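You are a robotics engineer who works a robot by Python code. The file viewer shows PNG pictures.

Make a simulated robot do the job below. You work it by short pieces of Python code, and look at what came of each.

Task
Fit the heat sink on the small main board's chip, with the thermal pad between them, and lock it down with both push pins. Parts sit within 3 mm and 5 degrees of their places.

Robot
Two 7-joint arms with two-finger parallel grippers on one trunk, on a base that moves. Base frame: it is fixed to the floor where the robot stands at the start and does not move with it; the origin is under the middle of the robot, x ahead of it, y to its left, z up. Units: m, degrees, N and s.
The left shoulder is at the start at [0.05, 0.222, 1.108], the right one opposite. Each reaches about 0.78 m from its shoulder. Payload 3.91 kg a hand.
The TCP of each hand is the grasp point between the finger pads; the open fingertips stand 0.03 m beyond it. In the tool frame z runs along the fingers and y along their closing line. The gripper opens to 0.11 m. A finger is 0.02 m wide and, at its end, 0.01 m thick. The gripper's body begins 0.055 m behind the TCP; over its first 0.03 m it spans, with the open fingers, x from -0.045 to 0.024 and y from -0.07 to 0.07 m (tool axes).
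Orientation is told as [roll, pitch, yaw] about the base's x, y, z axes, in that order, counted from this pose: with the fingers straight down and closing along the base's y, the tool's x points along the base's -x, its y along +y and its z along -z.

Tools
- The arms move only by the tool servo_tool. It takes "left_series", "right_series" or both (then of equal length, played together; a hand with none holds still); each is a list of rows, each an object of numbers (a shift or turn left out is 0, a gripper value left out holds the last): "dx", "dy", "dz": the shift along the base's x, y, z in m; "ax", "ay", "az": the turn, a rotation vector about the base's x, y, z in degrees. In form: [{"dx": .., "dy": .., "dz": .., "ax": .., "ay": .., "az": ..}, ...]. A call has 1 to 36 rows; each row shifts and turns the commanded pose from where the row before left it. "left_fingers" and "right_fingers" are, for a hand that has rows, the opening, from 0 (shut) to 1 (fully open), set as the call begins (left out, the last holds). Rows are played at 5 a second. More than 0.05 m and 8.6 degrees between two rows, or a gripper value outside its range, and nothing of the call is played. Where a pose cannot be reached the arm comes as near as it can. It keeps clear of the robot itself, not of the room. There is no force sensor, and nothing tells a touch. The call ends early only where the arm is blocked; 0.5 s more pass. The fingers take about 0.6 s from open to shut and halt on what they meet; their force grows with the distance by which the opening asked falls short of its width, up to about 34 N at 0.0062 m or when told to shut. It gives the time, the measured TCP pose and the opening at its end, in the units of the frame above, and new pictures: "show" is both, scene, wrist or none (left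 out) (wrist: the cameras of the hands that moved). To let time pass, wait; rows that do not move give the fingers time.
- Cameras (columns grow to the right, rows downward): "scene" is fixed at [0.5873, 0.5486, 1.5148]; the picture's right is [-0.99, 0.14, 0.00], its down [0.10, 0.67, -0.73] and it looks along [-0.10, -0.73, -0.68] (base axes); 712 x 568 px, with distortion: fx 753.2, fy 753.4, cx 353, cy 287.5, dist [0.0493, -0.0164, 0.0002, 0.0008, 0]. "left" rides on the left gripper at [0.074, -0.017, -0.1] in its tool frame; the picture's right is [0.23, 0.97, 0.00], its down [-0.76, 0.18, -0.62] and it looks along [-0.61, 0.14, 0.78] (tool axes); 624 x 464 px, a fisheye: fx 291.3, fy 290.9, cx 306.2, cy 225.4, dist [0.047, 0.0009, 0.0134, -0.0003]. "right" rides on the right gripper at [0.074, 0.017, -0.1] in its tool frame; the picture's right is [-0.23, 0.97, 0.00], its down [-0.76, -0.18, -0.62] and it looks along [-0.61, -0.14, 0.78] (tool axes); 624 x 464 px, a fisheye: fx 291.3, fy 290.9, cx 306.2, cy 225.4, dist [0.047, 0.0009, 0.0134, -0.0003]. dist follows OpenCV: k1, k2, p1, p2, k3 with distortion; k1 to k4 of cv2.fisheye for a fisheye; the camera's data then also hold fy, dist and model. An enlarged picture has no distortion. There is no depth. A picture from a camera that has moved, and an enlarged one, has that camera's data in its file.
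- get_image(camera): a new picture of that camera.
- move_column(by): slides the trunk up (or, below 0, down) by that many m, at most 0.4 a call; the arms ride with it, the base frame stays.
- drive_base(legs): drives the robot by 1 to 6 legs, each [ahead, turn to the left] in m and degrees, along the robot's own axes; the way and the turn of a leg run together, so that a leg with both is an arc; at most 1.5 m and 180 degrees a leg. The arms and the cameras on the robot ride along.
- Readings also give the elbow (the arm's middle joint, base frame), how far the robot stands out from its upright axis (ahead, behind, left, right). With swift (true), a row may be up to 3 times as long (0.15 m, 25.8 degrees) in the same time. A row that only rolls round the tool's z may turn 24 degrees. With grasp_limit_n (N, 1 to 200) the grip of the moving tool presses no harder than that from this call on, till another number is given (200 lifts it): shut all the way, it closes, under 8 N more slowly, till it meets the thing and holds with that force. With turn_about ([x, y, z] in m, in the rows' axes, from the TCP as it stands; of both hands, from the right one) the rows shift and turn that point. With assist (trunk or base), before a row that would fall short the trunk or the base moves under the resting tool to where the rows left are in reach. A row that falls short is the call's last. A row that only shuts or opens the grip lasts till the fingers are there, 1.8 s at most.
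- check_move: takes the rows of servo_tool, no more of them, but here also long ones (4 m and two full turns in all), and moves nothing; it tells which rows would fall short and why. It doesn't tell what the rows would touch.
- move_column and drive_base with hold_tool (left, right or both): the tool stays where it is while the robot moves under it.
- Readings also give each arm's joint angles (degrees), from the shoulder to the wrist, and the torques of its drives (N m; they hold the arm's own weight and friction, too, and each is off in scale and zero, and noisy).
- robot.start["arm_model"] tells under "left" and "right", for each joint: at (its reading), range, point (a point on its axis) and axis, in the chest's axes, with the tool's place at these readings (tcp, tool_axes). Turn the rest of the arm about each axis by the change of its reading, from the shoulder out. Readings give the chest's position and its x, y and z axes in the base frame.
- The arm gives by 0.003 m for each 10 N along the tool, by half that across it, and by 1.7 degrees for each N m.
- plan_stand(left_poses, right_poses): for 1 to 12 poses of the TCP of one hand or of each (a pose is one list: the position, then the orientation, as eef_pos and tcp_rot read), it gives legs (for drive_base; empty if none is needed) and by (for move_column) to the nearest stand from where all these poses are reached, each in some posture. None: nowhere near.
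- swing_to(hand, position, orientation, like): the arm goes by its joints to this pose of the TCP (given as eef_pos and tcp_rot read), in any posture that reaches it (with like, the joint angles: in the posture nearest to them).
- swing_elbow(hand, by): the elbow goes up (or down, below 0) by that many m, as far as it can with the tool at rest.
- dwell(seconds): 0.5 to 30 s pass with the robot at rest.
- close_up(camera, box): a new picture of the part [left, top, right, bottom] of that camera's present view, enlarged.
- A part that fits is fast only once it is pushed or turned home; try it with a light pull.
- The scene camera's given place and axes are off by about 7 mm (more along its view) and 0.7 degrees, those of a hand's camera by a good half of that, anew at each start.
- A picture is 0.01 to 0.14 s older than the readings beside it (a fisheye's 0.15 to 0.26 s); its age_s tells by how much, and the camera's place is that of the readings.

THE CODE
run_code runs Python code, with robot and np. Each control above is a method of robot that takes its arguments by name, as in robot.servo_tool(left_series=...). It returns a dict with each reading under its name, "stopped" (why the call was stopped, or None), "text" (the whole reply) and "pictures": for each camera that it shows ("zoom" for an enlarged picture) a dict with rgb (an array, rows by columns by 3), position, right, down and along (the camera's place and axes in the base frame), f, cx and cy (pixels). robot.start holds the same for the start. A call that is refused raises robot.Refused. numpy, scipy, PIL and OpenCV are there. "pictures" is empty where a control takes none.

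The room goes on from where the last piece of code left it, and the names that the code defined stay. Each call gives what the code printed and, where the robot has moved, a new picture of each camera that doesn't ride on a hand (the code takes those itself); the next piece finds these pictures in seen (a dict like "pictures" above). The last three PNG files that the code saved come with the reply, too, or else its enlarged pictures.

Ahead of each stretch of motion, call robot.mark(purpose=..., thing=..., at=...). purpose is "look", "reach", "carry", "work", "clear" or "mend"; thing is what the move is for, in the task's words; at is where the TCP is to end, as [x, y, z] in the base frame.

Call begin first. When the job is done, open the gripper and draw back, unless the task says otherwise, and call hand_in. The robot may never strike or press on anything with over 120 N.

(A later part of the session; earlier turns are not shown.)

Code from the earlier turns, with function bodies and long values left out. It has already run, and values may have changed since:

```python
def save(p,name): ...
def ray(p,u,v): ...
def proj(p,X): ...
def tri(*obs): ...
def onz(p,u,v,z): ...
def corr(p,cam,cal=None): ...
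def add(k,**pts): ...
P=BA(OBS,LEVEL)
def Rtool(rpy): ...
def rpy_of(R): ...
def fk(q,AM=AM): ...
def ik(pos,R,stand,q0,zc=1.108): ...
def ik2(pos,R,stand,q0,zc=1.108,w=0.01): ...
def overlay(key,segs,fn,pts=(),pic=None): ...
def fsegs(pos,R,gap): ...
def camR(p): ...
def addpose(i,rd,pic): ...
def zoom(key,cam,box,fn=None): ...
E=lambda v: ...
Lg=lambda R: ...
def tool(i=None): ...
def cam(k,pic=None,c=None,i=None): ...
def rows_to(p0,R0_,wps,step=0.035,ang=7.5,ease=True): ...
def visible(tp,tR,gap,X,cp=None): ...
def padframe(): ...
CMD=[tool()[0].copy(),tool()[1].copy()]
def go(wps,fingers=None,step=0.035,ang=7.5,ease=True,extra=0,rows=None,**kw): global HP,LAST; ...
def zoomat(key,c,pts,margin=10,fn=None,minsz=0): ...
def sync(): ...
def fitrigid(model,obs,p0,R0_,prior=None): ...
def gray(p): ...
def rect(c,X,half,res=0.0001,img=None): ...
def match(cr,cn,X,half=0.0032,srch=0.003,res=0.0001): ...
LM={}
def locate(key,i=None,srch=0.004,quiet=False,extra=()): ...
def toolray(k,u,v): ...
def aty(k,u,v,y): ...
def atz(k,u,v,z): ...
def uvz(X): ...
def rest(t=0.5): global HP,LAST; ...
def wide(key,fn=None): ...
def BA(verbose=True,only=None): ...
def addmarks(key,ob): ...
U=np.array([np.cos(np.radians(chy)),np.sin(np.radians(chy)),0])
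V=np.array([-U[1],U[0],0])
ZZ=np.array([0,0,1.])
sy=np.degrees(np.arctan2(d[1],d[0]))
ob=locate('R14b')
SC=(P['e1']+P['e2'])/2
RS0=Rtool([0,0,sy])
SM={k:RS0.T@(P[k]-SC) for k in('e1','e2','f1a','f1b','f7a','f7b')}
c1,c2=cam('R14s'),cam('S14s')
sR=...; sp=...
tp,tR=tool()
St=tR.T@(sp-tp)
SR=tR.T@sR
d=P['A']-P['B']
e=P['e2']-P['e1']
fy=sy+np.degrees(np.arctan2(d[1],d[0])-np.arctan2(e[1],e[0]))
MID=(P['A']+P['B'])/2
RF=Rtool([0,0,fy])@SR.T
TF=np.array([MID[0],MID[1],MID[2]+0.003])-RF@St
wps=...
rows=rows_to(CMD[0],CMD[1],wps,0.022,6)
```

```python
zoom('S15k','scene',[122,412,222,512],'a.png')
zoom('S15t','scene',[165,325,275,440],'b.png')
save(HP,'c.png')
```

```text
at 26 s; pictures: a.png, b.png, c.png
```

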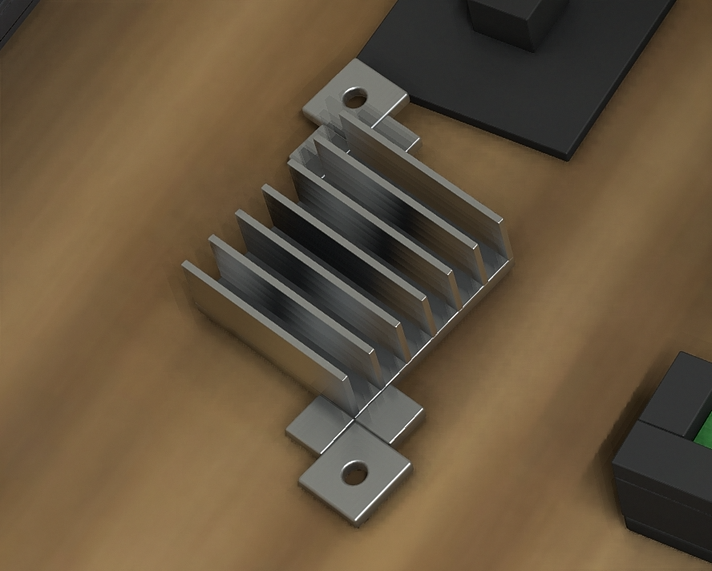

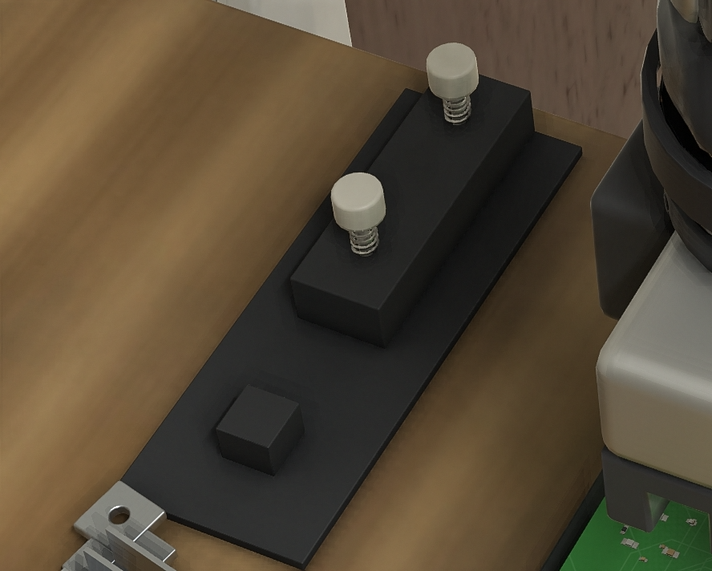

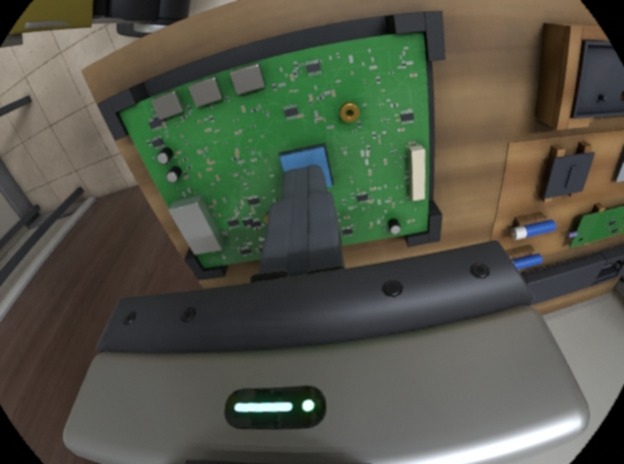

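```python
c2=cam('S15k')
o=[(c2,'e1',355,98),(c2,'e2',354.5,473),(c2,'f1a',183,263),(c2,'f1b',345,377),(c2,'f7a',341,113),(c2,'f7b',501,220)]
sp,sR=fitrigid(SM,o,np.array([0.70,0.062,0.8242]),Rtool([0,0,-43]),prior=[0.02,0.02,0.0005,0.03,0.03,0.2])
print(sp,rpy_of(sR),[sp+sR@SM[k] for k in('e1','e2')])
sync()
GS=sp-sR@np.array([0,0,0.03+0.0005])+[0,0,0.001];print(GS)
robot.mark(purpose='mend',thing='heat sink',at=[float(v) for v in GS])
wps=[(CMD[0]+[0.02,-0.003,0.012],CMD[1]),(np.array([0.66,0.068,0.903]),Rtool([0,0,-40])),(GS+[0,0,0.026],sR)]
r=go(wps,fingers=0.52,step=0.028,extra=2)
zoomat('R16s','right',[sp+sR@SM[k] for k in SM],14,'a.png')
zoomat('S16s','scene',[sp+sR@SM[k] for k in SM],18,'b.png')
zoomat('R16b','right',[P['B'],P['cB']+[0.03,0.03,0],P['B']+[0.04,0,0]],10)
zoomat('R16k','right',[P[k] for k in('pin1','pin2','k1','k2','k3','t2')],8,'c.png')
ob=locate('R16b')
```

```text
fit res [-0.2  0.8  0.1 -0.3  0.7 -0.1 -0.3  0.3 -0.3 -1.1 -0.1  0.4  0.2  0.2  0.1 -0.8  0.7 -0. ]
[0.7038 0.0652 0.8243] [ -1.8351  -0.1654 -43.3562] [array([0.7049, 0.0244, 0.8253]), array([0.7028, 0.106 , 0.8233])]
sync [-0.1528 -0.2801 -0.4371] [0.0587 0.0844 0.2287]
[0.7044 0.0659 0.8557]
rows 9 stopped None t 27.4 pose id 16
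 cmd [0.7044 0.0659 0.8817] [ -1.84  -0.17 -43.36] 
 read [0.7031, 0.0662, 0.8806] [-1.8, 0.2, -43.2] gap 0.0573
 q [95.7, 41.1, -107.1, 69.9, -80.8, 80.8, -77.5] tau [13.47, -0.07, 5.2, -1.52, 0.07, 0.0, -0.13] chest [0.0921, 0.0271, 1.1048]
locate 21 marks, median err px 0.26 d [ 0.9078 -1.5975  1.171 ] [-0.0465  0.0084 -0.0411] tool [0.704  0.0646 0.8818] [ -1.84   0.17 -43.24]
at 27 s; pictures: scene, a.png, b.png, c.png
```

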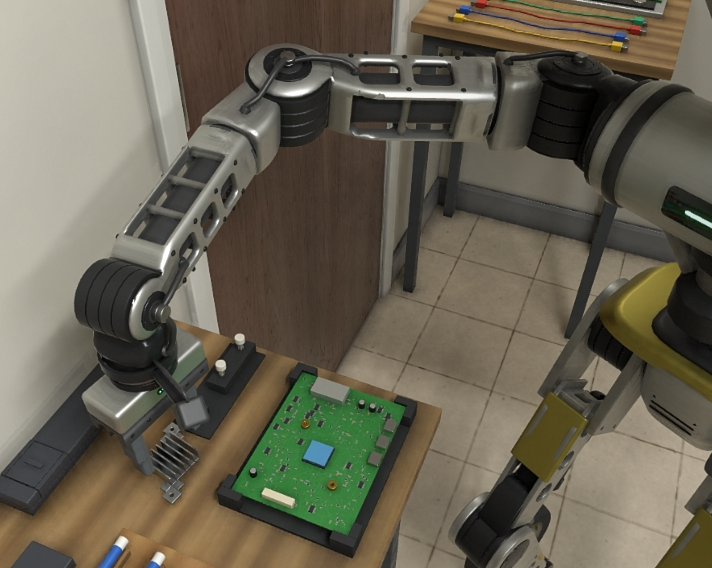

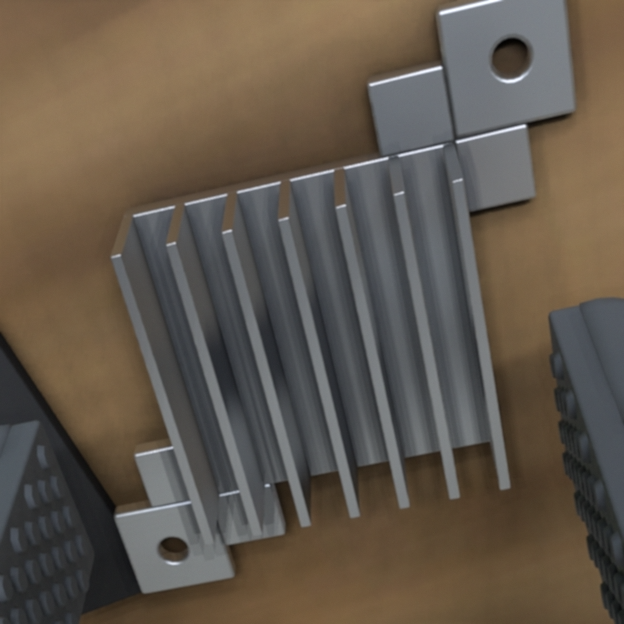

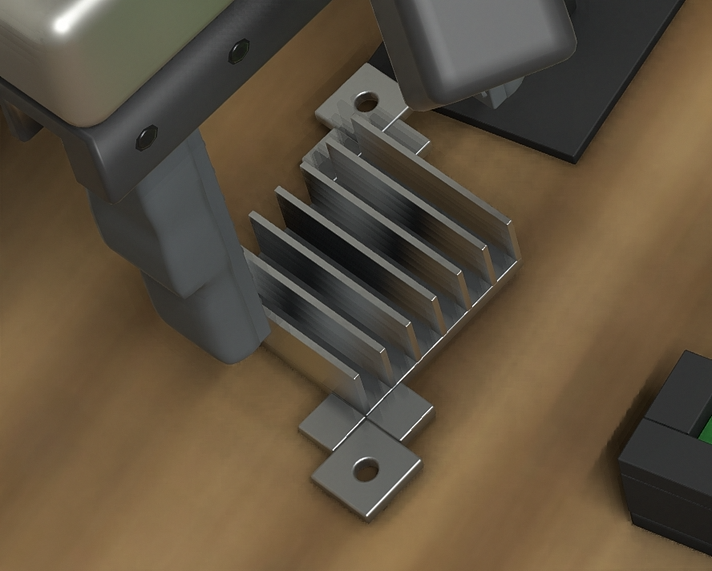

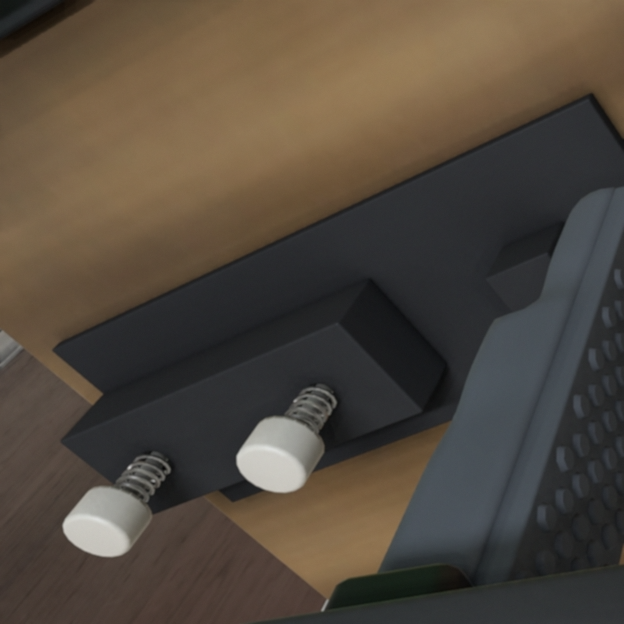

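```python
c1=cam('R16s')
o2=o+[(c1,'e2',510.5,60),(c1,'e1',173.5,549),(c1,'f7b',117,256),(c1,'f1b',458,180),(c1,'f7a',209,556),(c1,'f1a',505,488)]
sp,sR=fitrigid(SM,o2,sp,sR);print(sp,rpy_of(sR));sync()
GS=sp-sR@np.array([0,0,0.0305]);print(GS,'tips',[GS+sR@np.array([0,y,0.03]) for y in(-0.03,0.03)])
r=go([(GS,sR)],step=0.008,extra=1)
r=go(None,rows=[dict(dx=0.0)],fingers=0.0,grasp_limit_n=30)
zoomat('R18s','right',[sp+sR@SM[k] for k in SM],14,'a.png')
zoomat('S18s','scene',[sp+sR@SM[k] for k in SM],18,'b.png')
zoomat('R18b','right',[P['B'],P['cB']+[0.03,0.03,0],P['B']+[0.04,0,0]],10);ob=locate('R18b')
```

```text
fit res [ -1.2  -3.   -0.9  -1.1  -0.4  -1.5  -1.5  -0.   -1.6  -3.7  -1.5  -0.9  -0.4  -0.7  -0.4   2.5  -0.9   0.5  -0.6   0.7   1.4 -11.2   1.   -0.6]
[0.704  0.0647 0.8244] [ -2.5065  -0.601  -43.458 ]
sync [-0.4057 -1.3431  0.03  ] [0.2297 0.2503 0.1149]
[0.7047 0.0659 0.8548] tips [array([0.6834, 0.043 , 0.8262]), array([0.7246, 0.0865, 0.8236])]
rows 6 stopped None t 28.8 pose id 17
 cmd [0.7047 0.0659 0.8548] [ -2.51  -0.6  -43.46] 
 read [0.7066, 0.0677, 0.8531] [-2.4, -0.8, -43.7] gap 0.0573
 q [92.7, 39.3, -107.8, 67.7, -82.1, 78.5, -77.0] tau [13.68, -0.52, 5.33, -1.7, 0.13, 0.07, -0.15] chest [0.0922, 0.0271, 1.1048]
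rows 1 stopped None t 29.5 pose id 18
 cmd [0.7047 0.0659 0.8548] [ -2.51  -0.6  -43.46] 
 read [0.7066, 0.0679, 0.8532] [-2.4, -0.8, -43.7] gap 0.0413
 q [92.7, 39.3, -107.8, 67.7, -82.2, 78.5, -77.0] tau [13.35, -0.12, 5.33, -1.87, 0.13, 0.15, -0.17] chest [0.0922, 0.027, 1.1048]
locate 36 marks, median err px 0.28 d [-0.7117 -0.533   0.9057] [ 0.0087 -0.0797 -0.0268] tool [0.7059 0.0674 0.8541] [ -2.34  -0.85 -43.73]
at 30 s; pictures: scene, a.png, b.png
```

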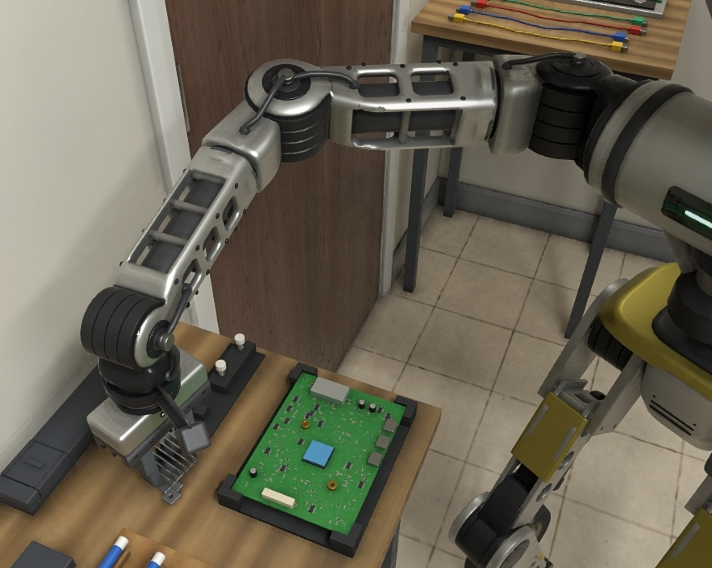

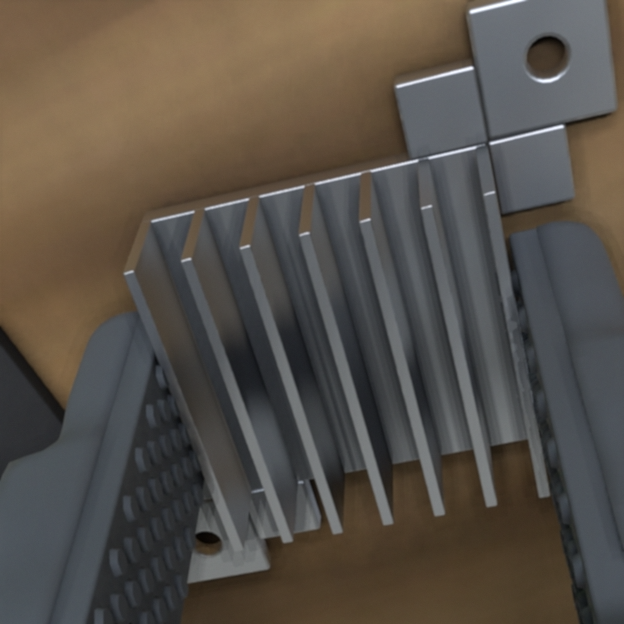

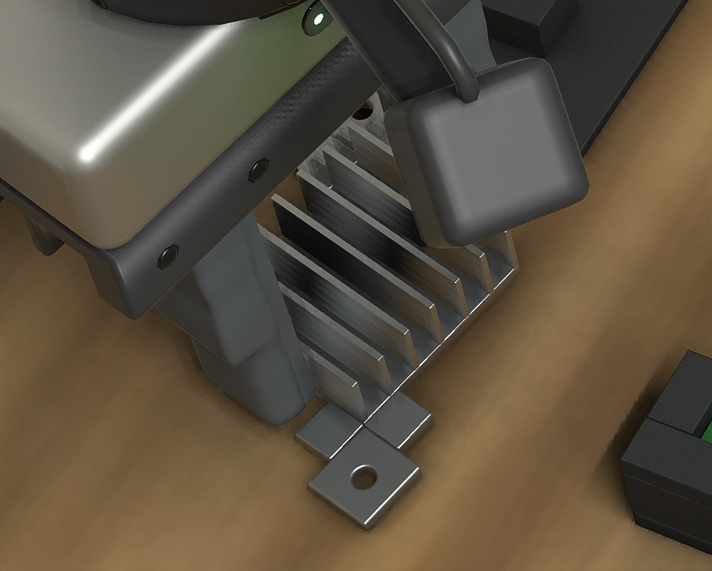

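```python
c1,c2=cam('R18s'),cam('S18s')
sp,sR=fitrigid(SM,[(c1,'e2',548,58),(c1,'f7b',129,272),(c1,'f1b',489,193),(c1,'f1a',544,497),(c2,'e2',364,477),(c2,'f1b',356,385),(c2,'f7b',507,231)],sp,sR)
tp,tR=tool();St=tR.T@(sp-tp);SR=tR.T@sR;print('in hand',St*1000,np.degrees(Lg(SR)));sync()
RF=Rtool([0,0,fy])@SR.T;TF=np.array([MID[0],MID[1],MID[2]+0.003])-RF@St
robot.mark(purpose='carry',thing='heat sink',at=[float(v) for v in TF])
r=go([(CMD[0]+[0,0.001,0.02],Rtool([0,0,-42])@SR.T)],step=0.007,extra=1)
tp,tR=tool();sp=tp+tR@St;sR=tR@SR
zoomat('R19s','right',[sp+sR@SM[k] for k in SM],14,'a.png')
zoomat('S19s','scene',[sp+sR@SM[k] for k in SM],18,'b.png')
zoomat('R19b','right',[P['B'],P['cB']+[0.03,0.03,0],P['B']+[0.04,0,0]],10);ob=locate('R19b')
```

```text
fit res [-0.9  0.1 -1.1 -1.2 -0.5 -0.2  1.1 -0.4 -1.2  0.6 -2.1 -0.9 -0.5 -0.7]
in hand [ 0.3117  0.0867 30.1526] [-0.9409 -0.3058 -0.7307]
sync [ 1.2079  1.455  -0.7288] [-0.0512 -0.2972 -0.2676]
rows 5 stopped None t 30.8 pose id 19
 cmd [0.7059 0.0684 0.8741] [ -0.94   0.3  -42.73] 
 read [0.7053, 0.0697, 0.8731] [-1.3, 0.3, -42.5] gap 0.0413
 q [94.5, 40.9, -106.6, 69.6, -81.5, 79.6, -78.0] tau [13.79, -0.77, 5.32, -2.18, 0.08, 0.16, -0.23] chest [0.0922, 0.0271, 1.1048]
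locate 21 marks, median err px 0.31 d [-0.1308 -2.0386  0.4983] [ 0.0244 -0.1006 -0.0711] tool [0.7052 0.0677 0.8736] [ -1.21   0.24 -42.57]
at 31 s; pictures: scene, a.png, b.png
```

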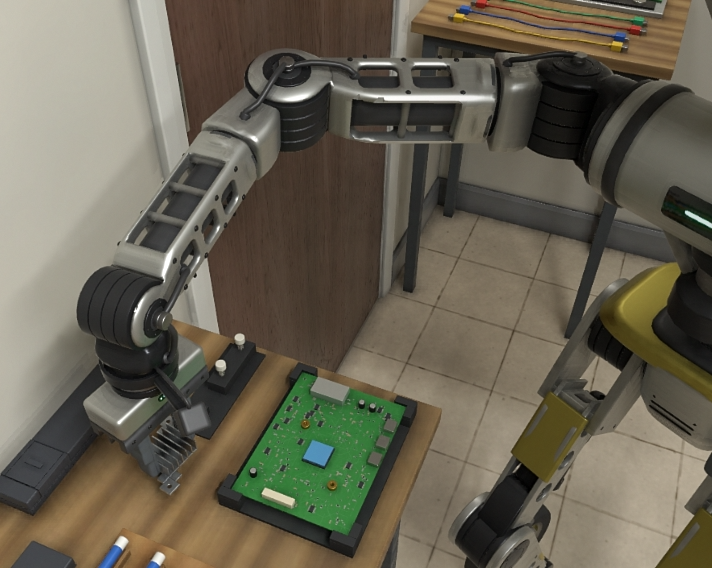

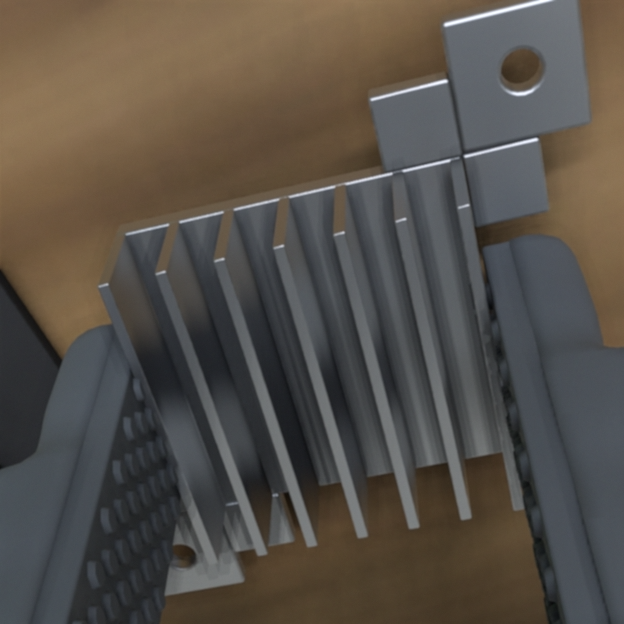

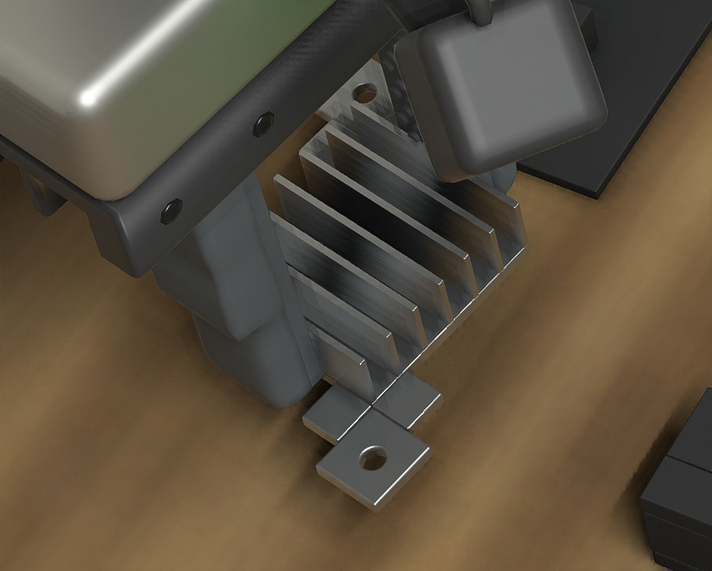

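```python
c1,c2=cam('R19s'),cam('S19s');tp,tR=tool()
sp,sR=fitrigid(SM,[(c1,'e2',522,70.5),(c1,'f7b',104,286),(c1,'f1b',464,206),(c1,'f1a',519,510),(c2,'e2',373,458),(c2,'e1',365,93),(c2,'f1b',363,363),(c2,'f7b',516,205)],tp+tR@St,tR@SR)
St=tR.T@(sp-tp);SR=tR.T@sR;print('in hand',St*1000,np.degrees(Lg(SR)));sync()
assert abs(St[2]-0.0302)<0.0015
RF=Rtool([0,0,fy])@SR.T;TF=np.array([MID[0],MID[1],MID[2]+0.003])-RF@St;print(TF)
wps=[(np.array([0.69,0.069,0.897]),Rtool([0,0,-41])@SR.T),(np.array([0.655,0.074,0.904]),Rtool([0,0,-38])@SR.T),(np.array([0.585,0.084,0.904]),Rtool([0,0,-33])@SR.T),(TF+[0.003,0,0.016],RF),(TF+[0,0,0.006],RF)]
r=go(wps,step=0.017,ang=5,extra=2)
wide('R20w');tp,tR=tool();sp=tp+tR@St;sR=tR@SR
zoomat('R20s','right',[sp+sR@SM[k] for k in SM]+[P['A']],14,'a.png')
zoomat('S20s','scene',[sp+sR@SM[k] for k in SM]+[P['A']],18,'b.png')
```

```text
fit res [-0.3 -0.3 -2.4 -1.4 -0.4  0.1  0.2 -1.6 -1.7  0.6 -1.5 -0.7 -2.7 -1.4 -1.  -0. ]
in hand [ 0.5699 -0.044  29.946 ] [-0.6143  0.2858 -0.6259]
sync [-0.7191 -0.7056 -0.5074] [-0.2383  0.1415  0.1638]
[0.5488 0.0896 0.8768]
rows 14 stopped None t 33.8 pose id 20
 cmd [0.5488 0.0896 0.8828] [ -0.61  -0.29 -31.24] 
 read [0.55, 0.091, 0.8838] [-0.5, 0.0, -31.0] gap 0.0413
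 q [99.5, 45.8, -108.7, 107.8, -87.1, 77.2, -56.3] tau [11.44, -0.91, 6.15, -0.96, 0.19, 0.16, -0.14] chest [0.091, 0.0263, 1.1091]
locate 33 marks, median err px 0.07 d [-0.037  -1.3247 -0.0396] [ 0.013  -0.188  -0.1042] tool [0.55   0.0897 0.8838] [ -0.39  -0.15 -31.1 ]
at 34 s; pictures: scene, a.png, b.png
```

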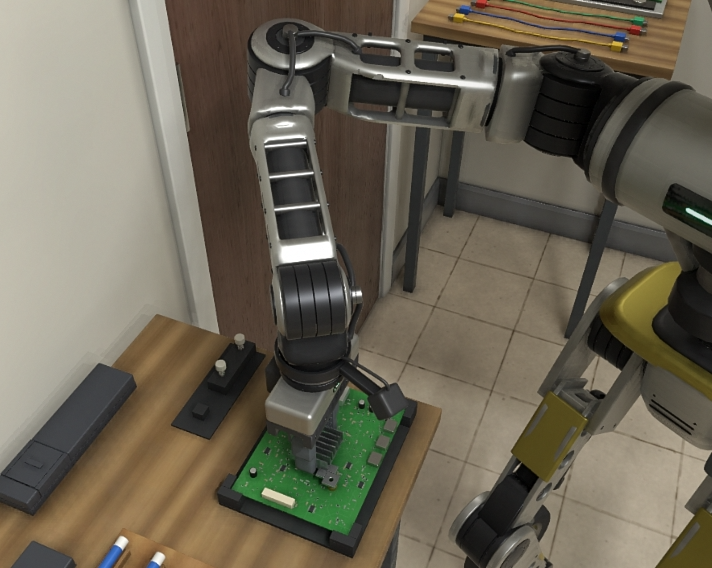

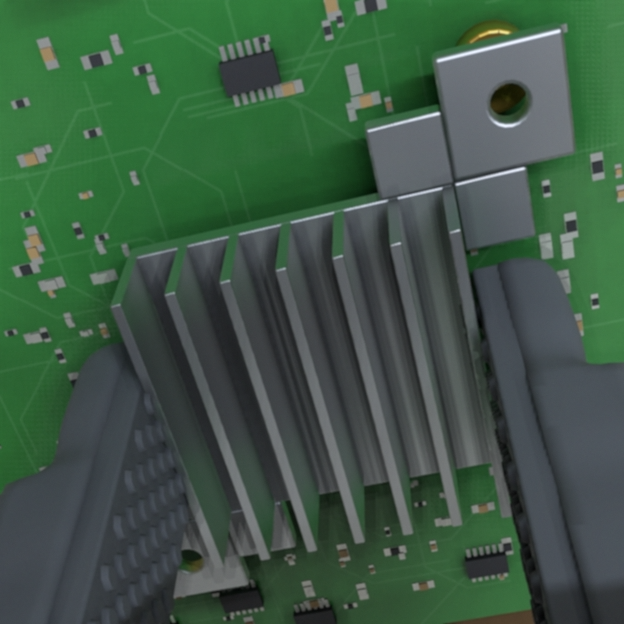

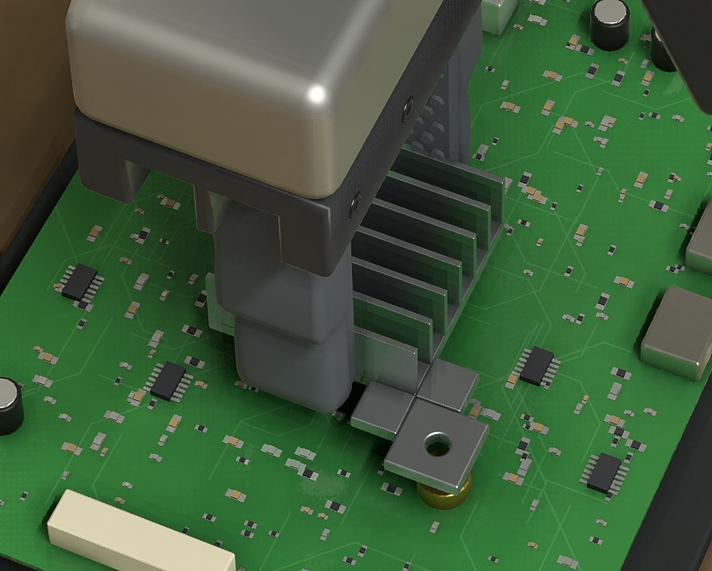

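```python
def scam(key):
    c=cam(key);d=[]
    for n,(X,o,_) in LM.items():
        uv=proj(c,X)[0]
        if not(20<uv[0]<690 and 20<uv[1]<550): continue
        k,a,b=([x for x in o if x[0]=='R2b'] or [x for x in o if x[0]=='R1b'] or o)[0]
        cr=cam(k);m=match(cr,c,onz(cr,a,b,X[2]),srch=0.001)
        if m and m[1]>0.88: d.append(m[0]-uv)
    d=np.array(d);m=np.median(d,0) if len(d) else np.zeros(2);print('scene fix',len(d),m)
    c=dict(c);c['cx']+=m[0];c['cy']+=m[1];return c
c1,c2=cam('R20s'),scam('S20s');tp,tR=tool()
sp,sR=fitrigid(SM,[(c1,'e2',510.5,103),(c1,'f7b',117,306),(c1,'f1b',456,231),(c1,'f1a',507,516),(c2,'e2',438,444),(c2,'f1b',416,351),(c2,'f7b',503,178),(c2,'f1a',207,274)],tp+tR@St,tR@SR)
print('in hand',tR.T@(sp-tp)*1000,np.degrees(Lg(tR.T@sR)))
def report(sp,sR):
    for e,b in(('e2','A'),('e1','B')): print(e,'-',b,(uvz(sp+sR@SM[e])-uvz(P[b])).round(2))
    print(rpy_of(sR).round(2),fy)
report(sp,sR);report(tp+tR@St,tR@SR)
overlay('R20s',[],'a.png',pts=[sp+sR@SM[k] for k in SM]+[P['A']],pic=c1)
# check the bushing centres in earlier clear pictures
for k,n,uv in(('R15s','A',(511,93)),('S15s','A',(430,453)),('R7p','A',(46,177)),('R12b','B',(249.5,453)),('R2b','B',(265.5,561)),('R3b','B',(549,485.5))): print(k,n,(uvz(onz(cam(k),*uv,P[n][2]))-uvz(P[n])).round(2))
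```

```text
scene fix 42 [1.1215 0.7784]
fit res [-0.4  0.3 -2.  -0.1  0.3  0.   1.2 -0.  -0.9  0.3 -1.  -0.7  0.9  0.8  0.   0.9]
in hand [ 0.5652  0.0432 29.641 ] [-0.2096  0.1947 -0.5891]
e2 - A [ 0.82  0.79 10.23]
e1 - B [ 0.87  0.93 10.35]
[ -0.18   0.04 -30.52] -30.61299623039025
e2 - A [ 0.8   0.68 10.17]
e1 - B [0.88 0.86 9.79]
[  0.22   0.13 -30.48] -30.61299623039025
R15s A [-0.07  0.13  0.  ]
S15s A [-0.08 -0.14  0.  ]
R7p A [-0.05 -0.07  0.  ]
R12b B [-0. -0.  0.]
R2b B [ 0.13 -0.08  0.  ]
R3b B [-0.02 -0.01  0.  ]
at 34 s; pictures: a.png
```

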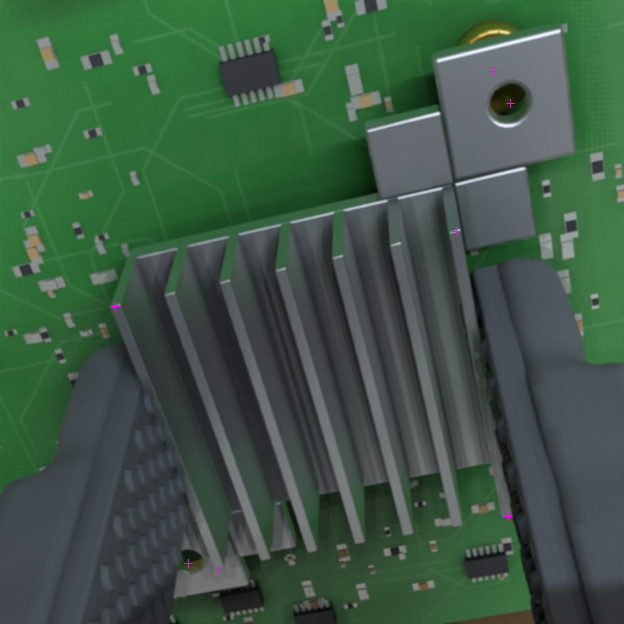

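```python
St=tR.T@(sp-tp);SR=tR.T@sR;sync()
RF=Rtool([0,0,fy])@SR.T;TF=np.array([MID[0],MID[1],MID[2]+0.003])-RF@St
r=go([(TF+[0,0,0.0018],RF)],step=0.003,extra=2)
wide('R21w');tp,tR=tool();sp=tp+tR@St;sR=tR@SR;report(sp,sR)
zoomat('R21s','right',[sp+sR@SM[k] for k in SM]+[P['A']],14,'a.png')
zoomat('S21s','scene',[sp+sR@SM[k] for k in SM]+[P['A']],18,'b.png')
```

```text
sync [1.1168 0.1005 0.9824] [0.2587 0.001  0.1338]
rows 5 stopped None t 34.9 pose id 21
 cmd [0.5487 0.0893 0.8783] [ -0.21  -0.2  -31.2 ] 
 read [0.5496, 0.0912, 0.8787] [-0.5, -0.1, -31.0] gap 0.0413
 q [99.0, 45.7, -108.9, 107.8, -87.6, 76.7, -56.0] tau [11.17, -0.57, 5.94, -1.33, 0.13, 0.06, -0.17] chest [0.091, 0.0263, 1.1091]
locate 33 marks, median err px 0.07 d [-0.2636 -1.3903  0.3838] [ 0.0178 -0.0972 -0.0985] tool [0.5493 0.0898 0.8791] [ -0.43  -0.17 -31.1 ]
e2 - A [0.22 0.56 5.52]
e1 - B [0.28 0.71 5.7 ]
[ -0.23   0.02 -30.51] -30.61299623039025
at 35 s; pictures: scene, a.png, b.png
```

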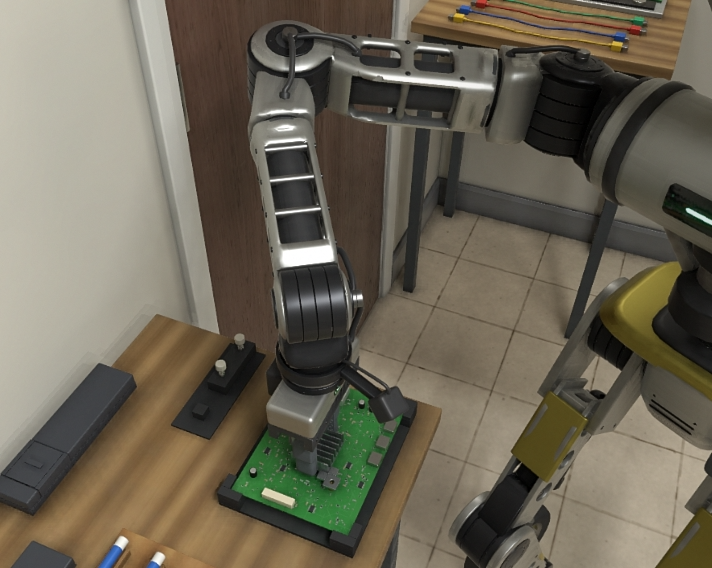

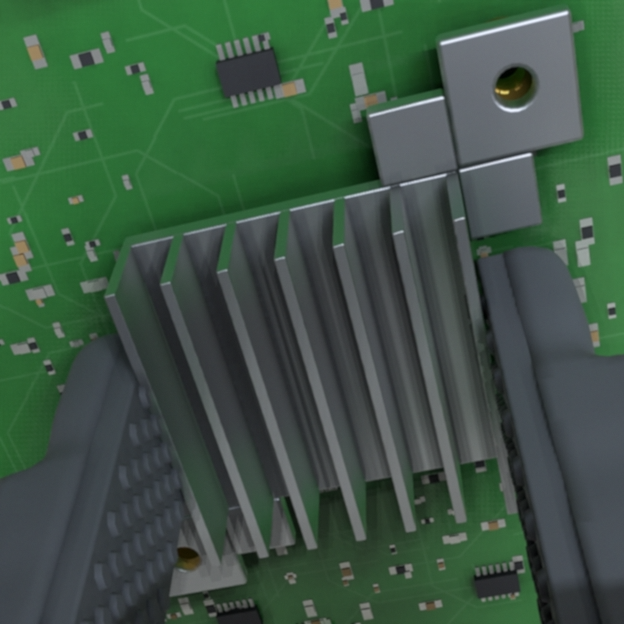

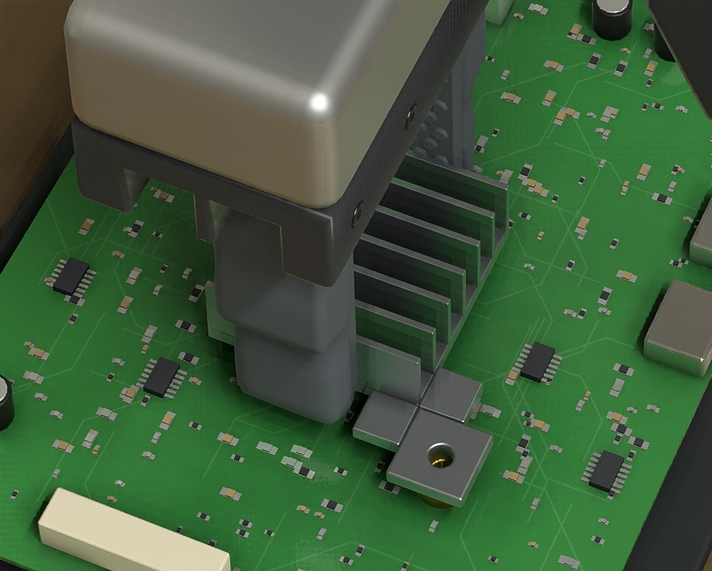

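```python
r=go(None,rows=[dict(zip(('dx','dy','dz'),map(float,-0.00025*U-0.00065*V-0.0008*ZZ))),dict(dz=-0.0012)],extra=2)
wide('R22w');tp,tR=tool();sp=tp+tR@St;sR=tR@SR;report(sp,sR)
zoomat('R22s','right',[sp+sR@SM[k] for k in SM]+[P['A']],14,'a.png')
zoomat('S22s','scene',[P['A']],28,'b.png')
```

```text
rows 4 stopped None t 35.8 pose id 22
 cmd [0.5482 0.0889 0.8763] [ -0.21  -0.2  -31.2 ] 
 read [0.5481, 0.0906, 0.8762] [-0.6, -0.1, -31.0] gap 0.0413
 q [98.8, 45.6, -109.0, 107.8, -87.8, 76.6, -55.9] tau [10.92, -1.08, 5.41, -1.45, 0.1, 0.07, -0.17] chest [0.0909, 0.0263, 1.1091]
locate 33 marks, median err px 0.07 d [ 0.7898 -0.6615  0.9501] [-0.0224 -0.1683 -0.1353] tool [0.5489 0.0899 0.8772] [ -0.53  -0.26 -31.14]
e2 - A [-0.17  0.41  3.49]
e1 - B [-0.15  0.52  3.86]
[ -0.32  -0.06 -30.55] -30.61299623039025
at 36 s; pictures: scene, a.png, b.png
```

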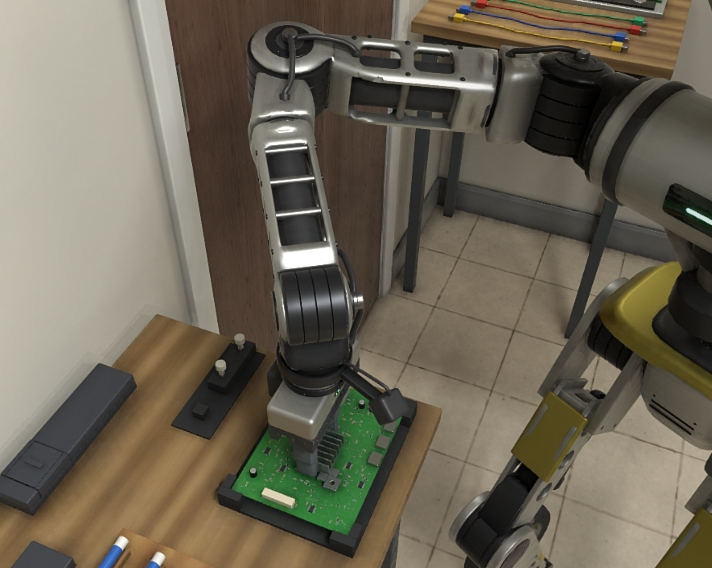

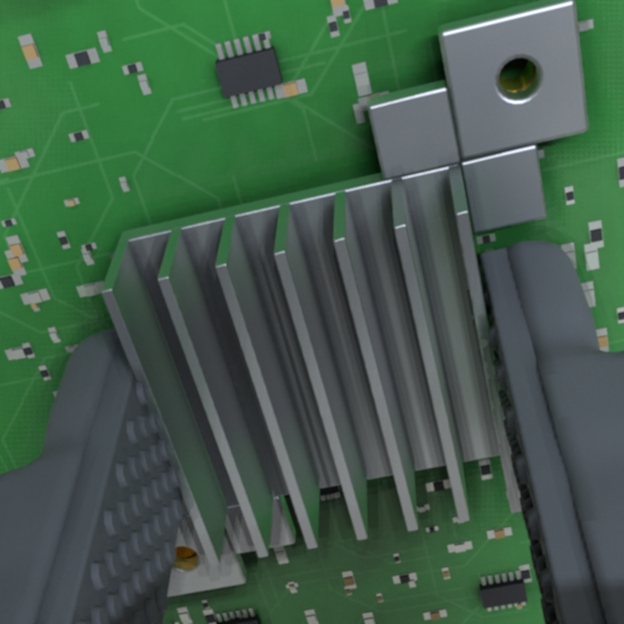

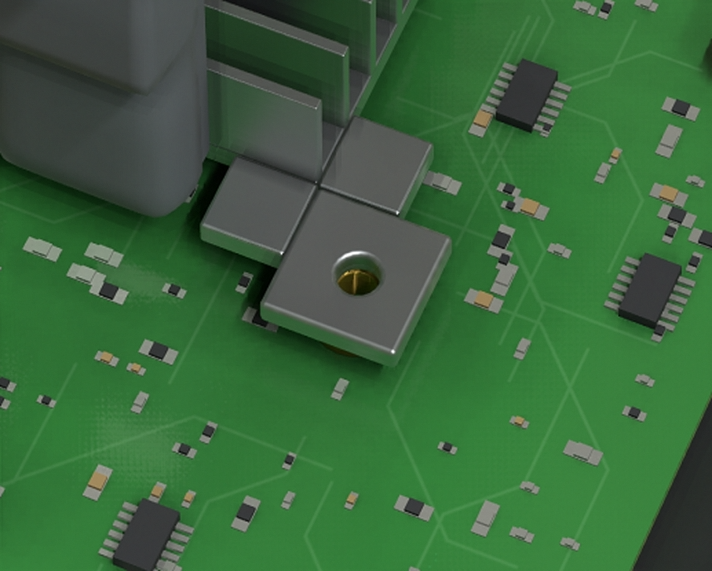

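```python
r=go(None,rows=[dict(zip(('dx','dy','dz'),map(float,0.0001*U-0.0006*V))),dict(dz=-0.0002),dict(dz=-0.001)],extra=2)
wide('R23w');tp,tR=tool();sp=tp+tR@St;sR=tR@SR;report(sp,sR)
zoomat('R23s','right',[sp+sR@SM[k] for k in SM]+[P['A']],14,'a.png')
zoomat('S23s','scene',[P['A']],28,'b.png')
```

```text
rows 5 stopped None t 36.9 pose id 23
 cmd [0.548  0.0883 0.8751] [ -0.21  -0.2  -31.2 ] 
 read [0.5479, 0.0897, 0.8761] [-0.5, -0.3, -31.1] gap 0.0413
 q [98.8, 45.8, -109.1, 108.2, -88.0, 76.6, -55.7] tau [9.55, -1.06, 5.34, -1.41, 0.21, 0.05, -0.2] chest [0.0908, 0.0263, 1.1091]
locate 33 marks, median err px 0.09 d [-0.0512 -1.4333  1.0412] [-0.0108 -0.0685 -0.03  ] tool [0.5478 0.0883 0.8771] [ -0.47  -0.36 -31.13]
e2 - A [-0.16 -1.53  3.46]
e1 - B [-0.13 -1.41  3.88]
[ -0.27  -0.17 -30.54] -30.61299623039025
at 37 s; pictures: scene, a.png, b.png
```

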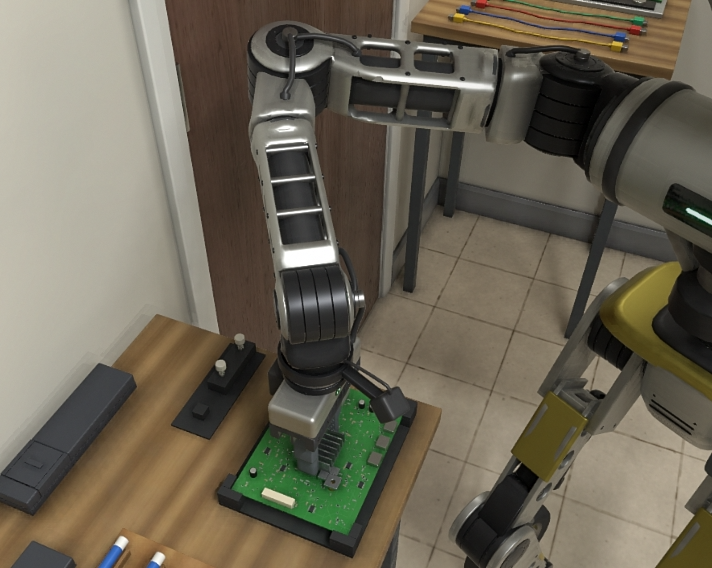

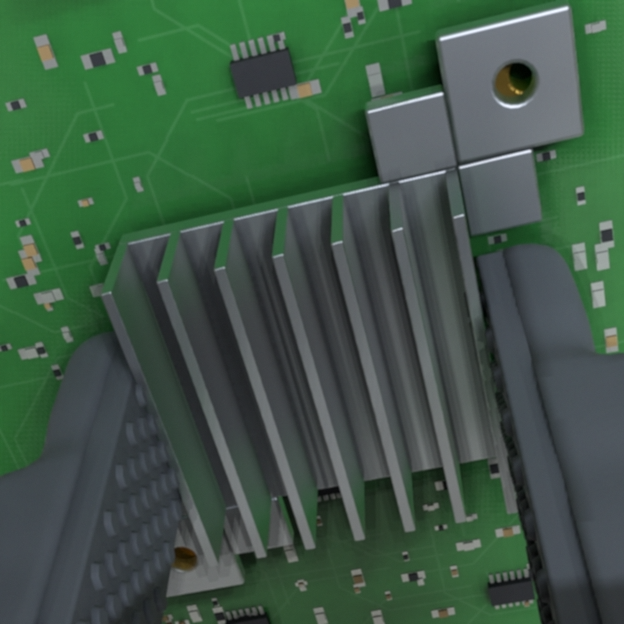

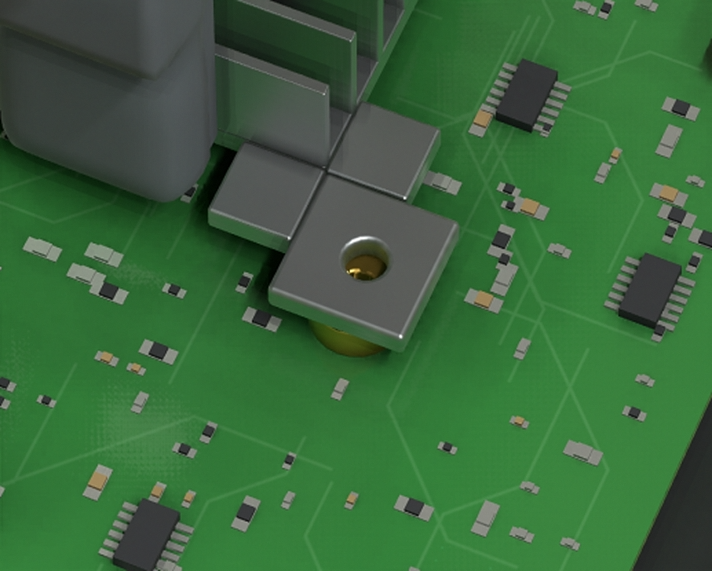

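```python
robot.mark(purpose='mend',thing='heat sink',at=[float(v) for v in tool()[0]+0.0015*V])
row=lambda d:dict(zip(('dx','dy','dz'),map(float,d)))
r=go(None,rows=[row(0.0028*ZZ),row(0.00015*U+0.0015*V)],extra=3)
wide('R24w');tp,tR=tool();sp=tp+tR@St;sR=tR@SR;report(sp,sR)
zoomat('R24s','right',[sp+sR@SM[k] for k in SM]+[P['A']],14,'a.png')
zoomat('S24s','scene',[P['A']],28,'b.png')
```

```text
rows 5 stopped None t 38.0 pose id 24
 cmd [0.5489 0.0895 0.8779] [ -0.21  -0.2  -31.2 ] 
 read [0.5483, 0.0904, 0.8786] [-0.4, -0.2, -31.1] gap 0.0413
 q [98.9, 45.9, -108.8, 108.0, -87.7, 76.8, -56.0] tau [11.03, -1.13, 5.75, -1.3, 0.13, 0.08, -0.16] chest [0.091, 0.0263, 1.1091]
locate 33 marks, median err px 0.07 d [ 0.7554 -1.3711  0.3877] [-0.0262 -0.0319 -0.0425] tool [0.5491 0.089  0.879 ] [ -0.41  -0.24 -31.14]
e2 - A [ 0.43 -0.22  5.4 ]
e1 - B [ 0.45 -0.11  5.63]
[ -0.2   -0.04 -30.55] -30.61299623039025
at 38 s; pictures: scene, a.png, b.png
```

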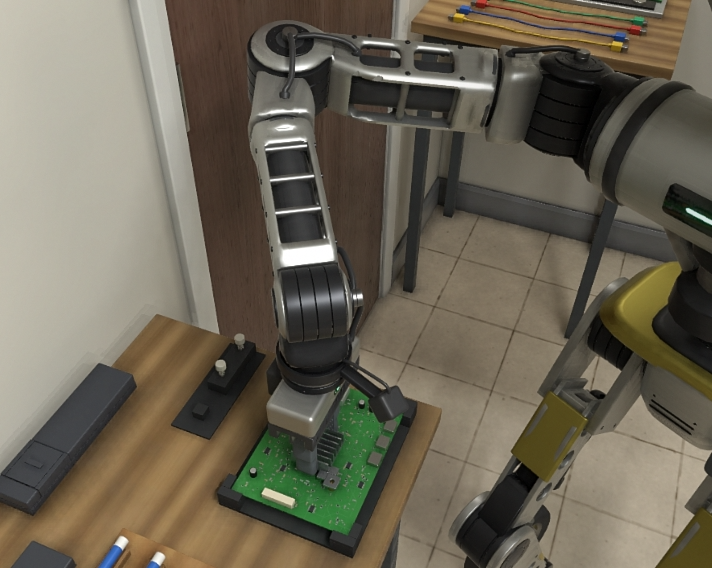

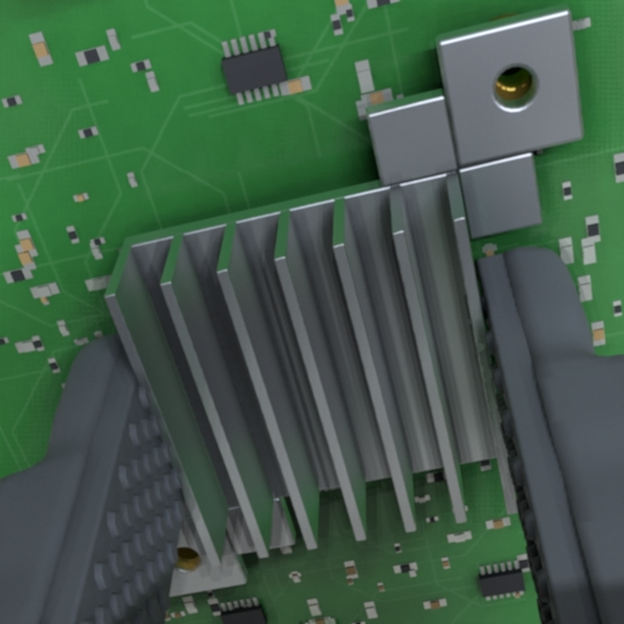

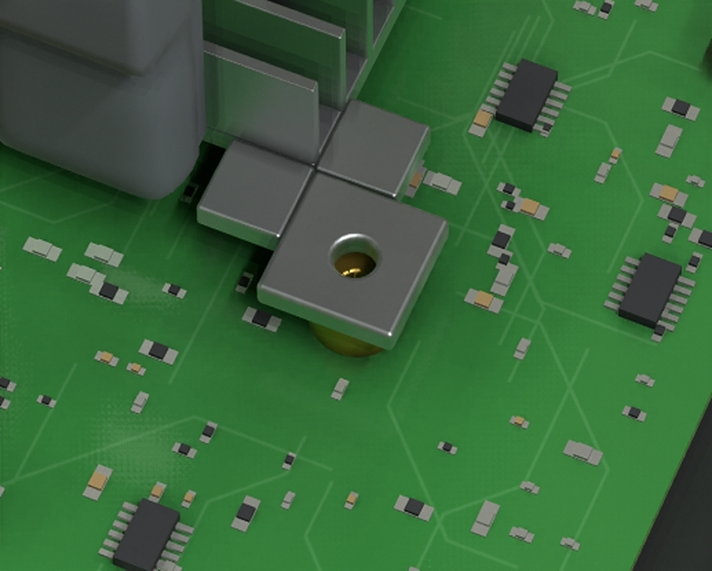

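```python
robot.mark(purpose='carry',thing='heat sink',at=[float(v) for v in tool()[0]-0.0019*ZZ])
r=go(None,rows=[row(-0.0003*U+0.0001*V-0.001*ZZ),row(-0.0009*ZZ)],extra=2)
wide('R25w');tp,tR=tool();sp=tp+tR@St;sR=tR@SR;report(sp,sR)
zoomat('R25s','right',[sp+sR@SM[k] for k in SM]+[P['A']],14,'a.png')
zoomat('S25s','scene',[P['A']],28,'b.png')
```

```text
rows 4 stopped None t 38.9 pose id 25
 cmd [0.5487 0.0897 0.876 ] [ -0.21  -0.2  -31.2 ] 
 read [0.5484, 0.0908, 0.8774] [-0.5, -0.2, -31.1] gap 0.0413
 q [98.7, 45.6, -108.9, 107.7, -87.9, 76.7, -55.9] tau [10.86, -0.97, 5.66, -1.4, 0.16, -0.04, -0.18] chest [0.0909, 0.0263, 1.1091]
locate 33 marks, median err px 0.08 d [ 0.7112 -0.8617 -0.1621] [ 0.0282 -0.0724 -0.0473] tool [0.5491 0.0899 0.8772] [ -0.44  -0.25 -31.15]
e2 - A [0.02 0.58 3.63]
e1 - B [0.03 0.68 3.9 ]
[ -0.23  -0.05 -30.56] -30.61299623039025
at 39 s; pictures: scene, a.png, b.png
```

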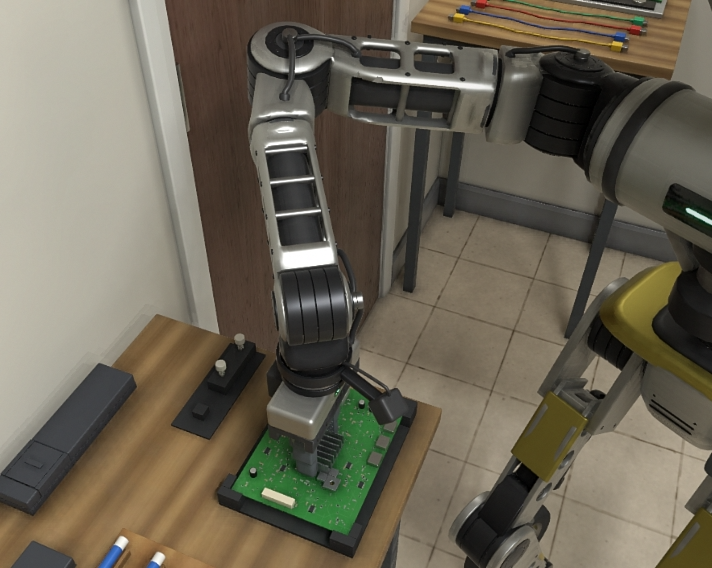

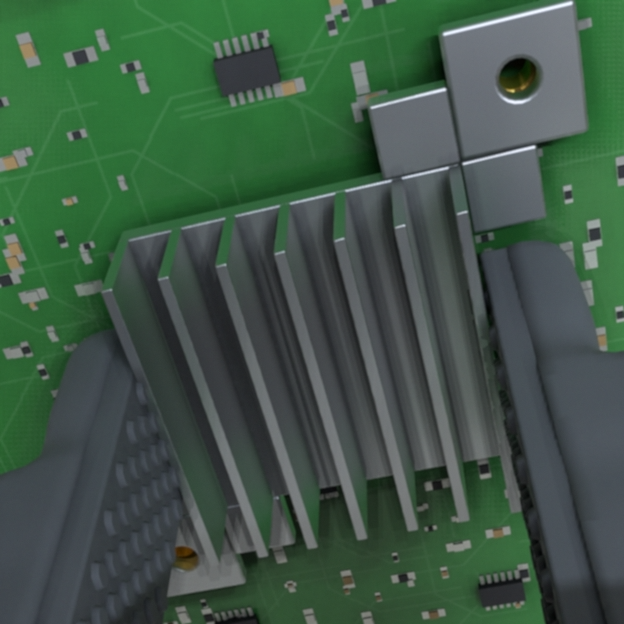

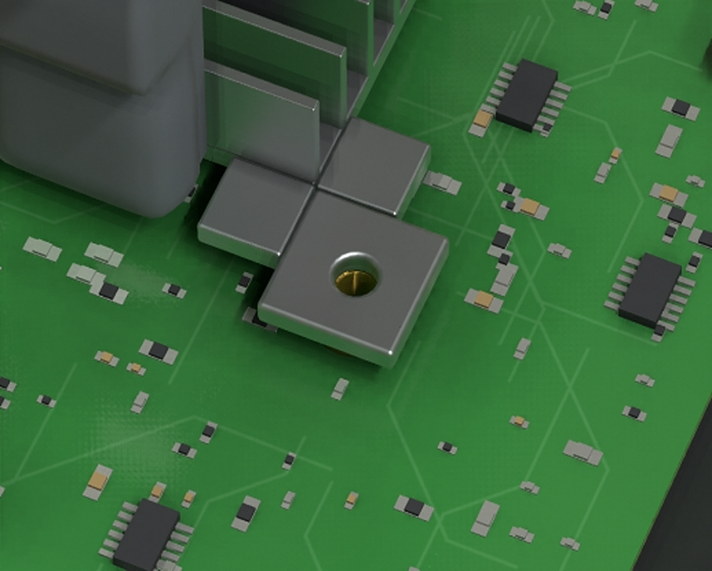

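```python
r=go(None,rows=[row(-0.0006*V-0.0002*ZZ)],extra=2)
wide('R26w');tp,tR=tool();sp=tp+tR@St;sR=tR@SR;report(sp,sR)
```

```text
rows 3 stopped None t 39.6 pose id 26
 cmd [0.5483 0.0892 0.8758] [ -0.21  -0.2  -31.2 ] 
 read [0.5487, 0.0904, 0.8768] [-0.5, -0.3, -31.1] gap 0.0413
 q [98.7, 45.7, -108.9, 107.9, -88.0, 76.6, -55.9] tau [10.29, -0.57, 4.98, -1.19, 0.19, 0.23, -0.17] chest [0.0908, 0.0264, 1.1091]
locate 33 marks, median err px 0.07 d [ 0.2919 -0.8869  0.4422] [ 0.0317 -0.0483  0.0054] tool [0.549  0.0895 0.8772] [ -0.45  -0.32 -31.09]
e2 - A [0.15 0.12 3.59]
e1 - B [0.21 0.27 3.94]
[ -0.24  -0.13 -30.51] -30.61299623039025
at 40 s; pictures: scene, 181_zoom.png
```

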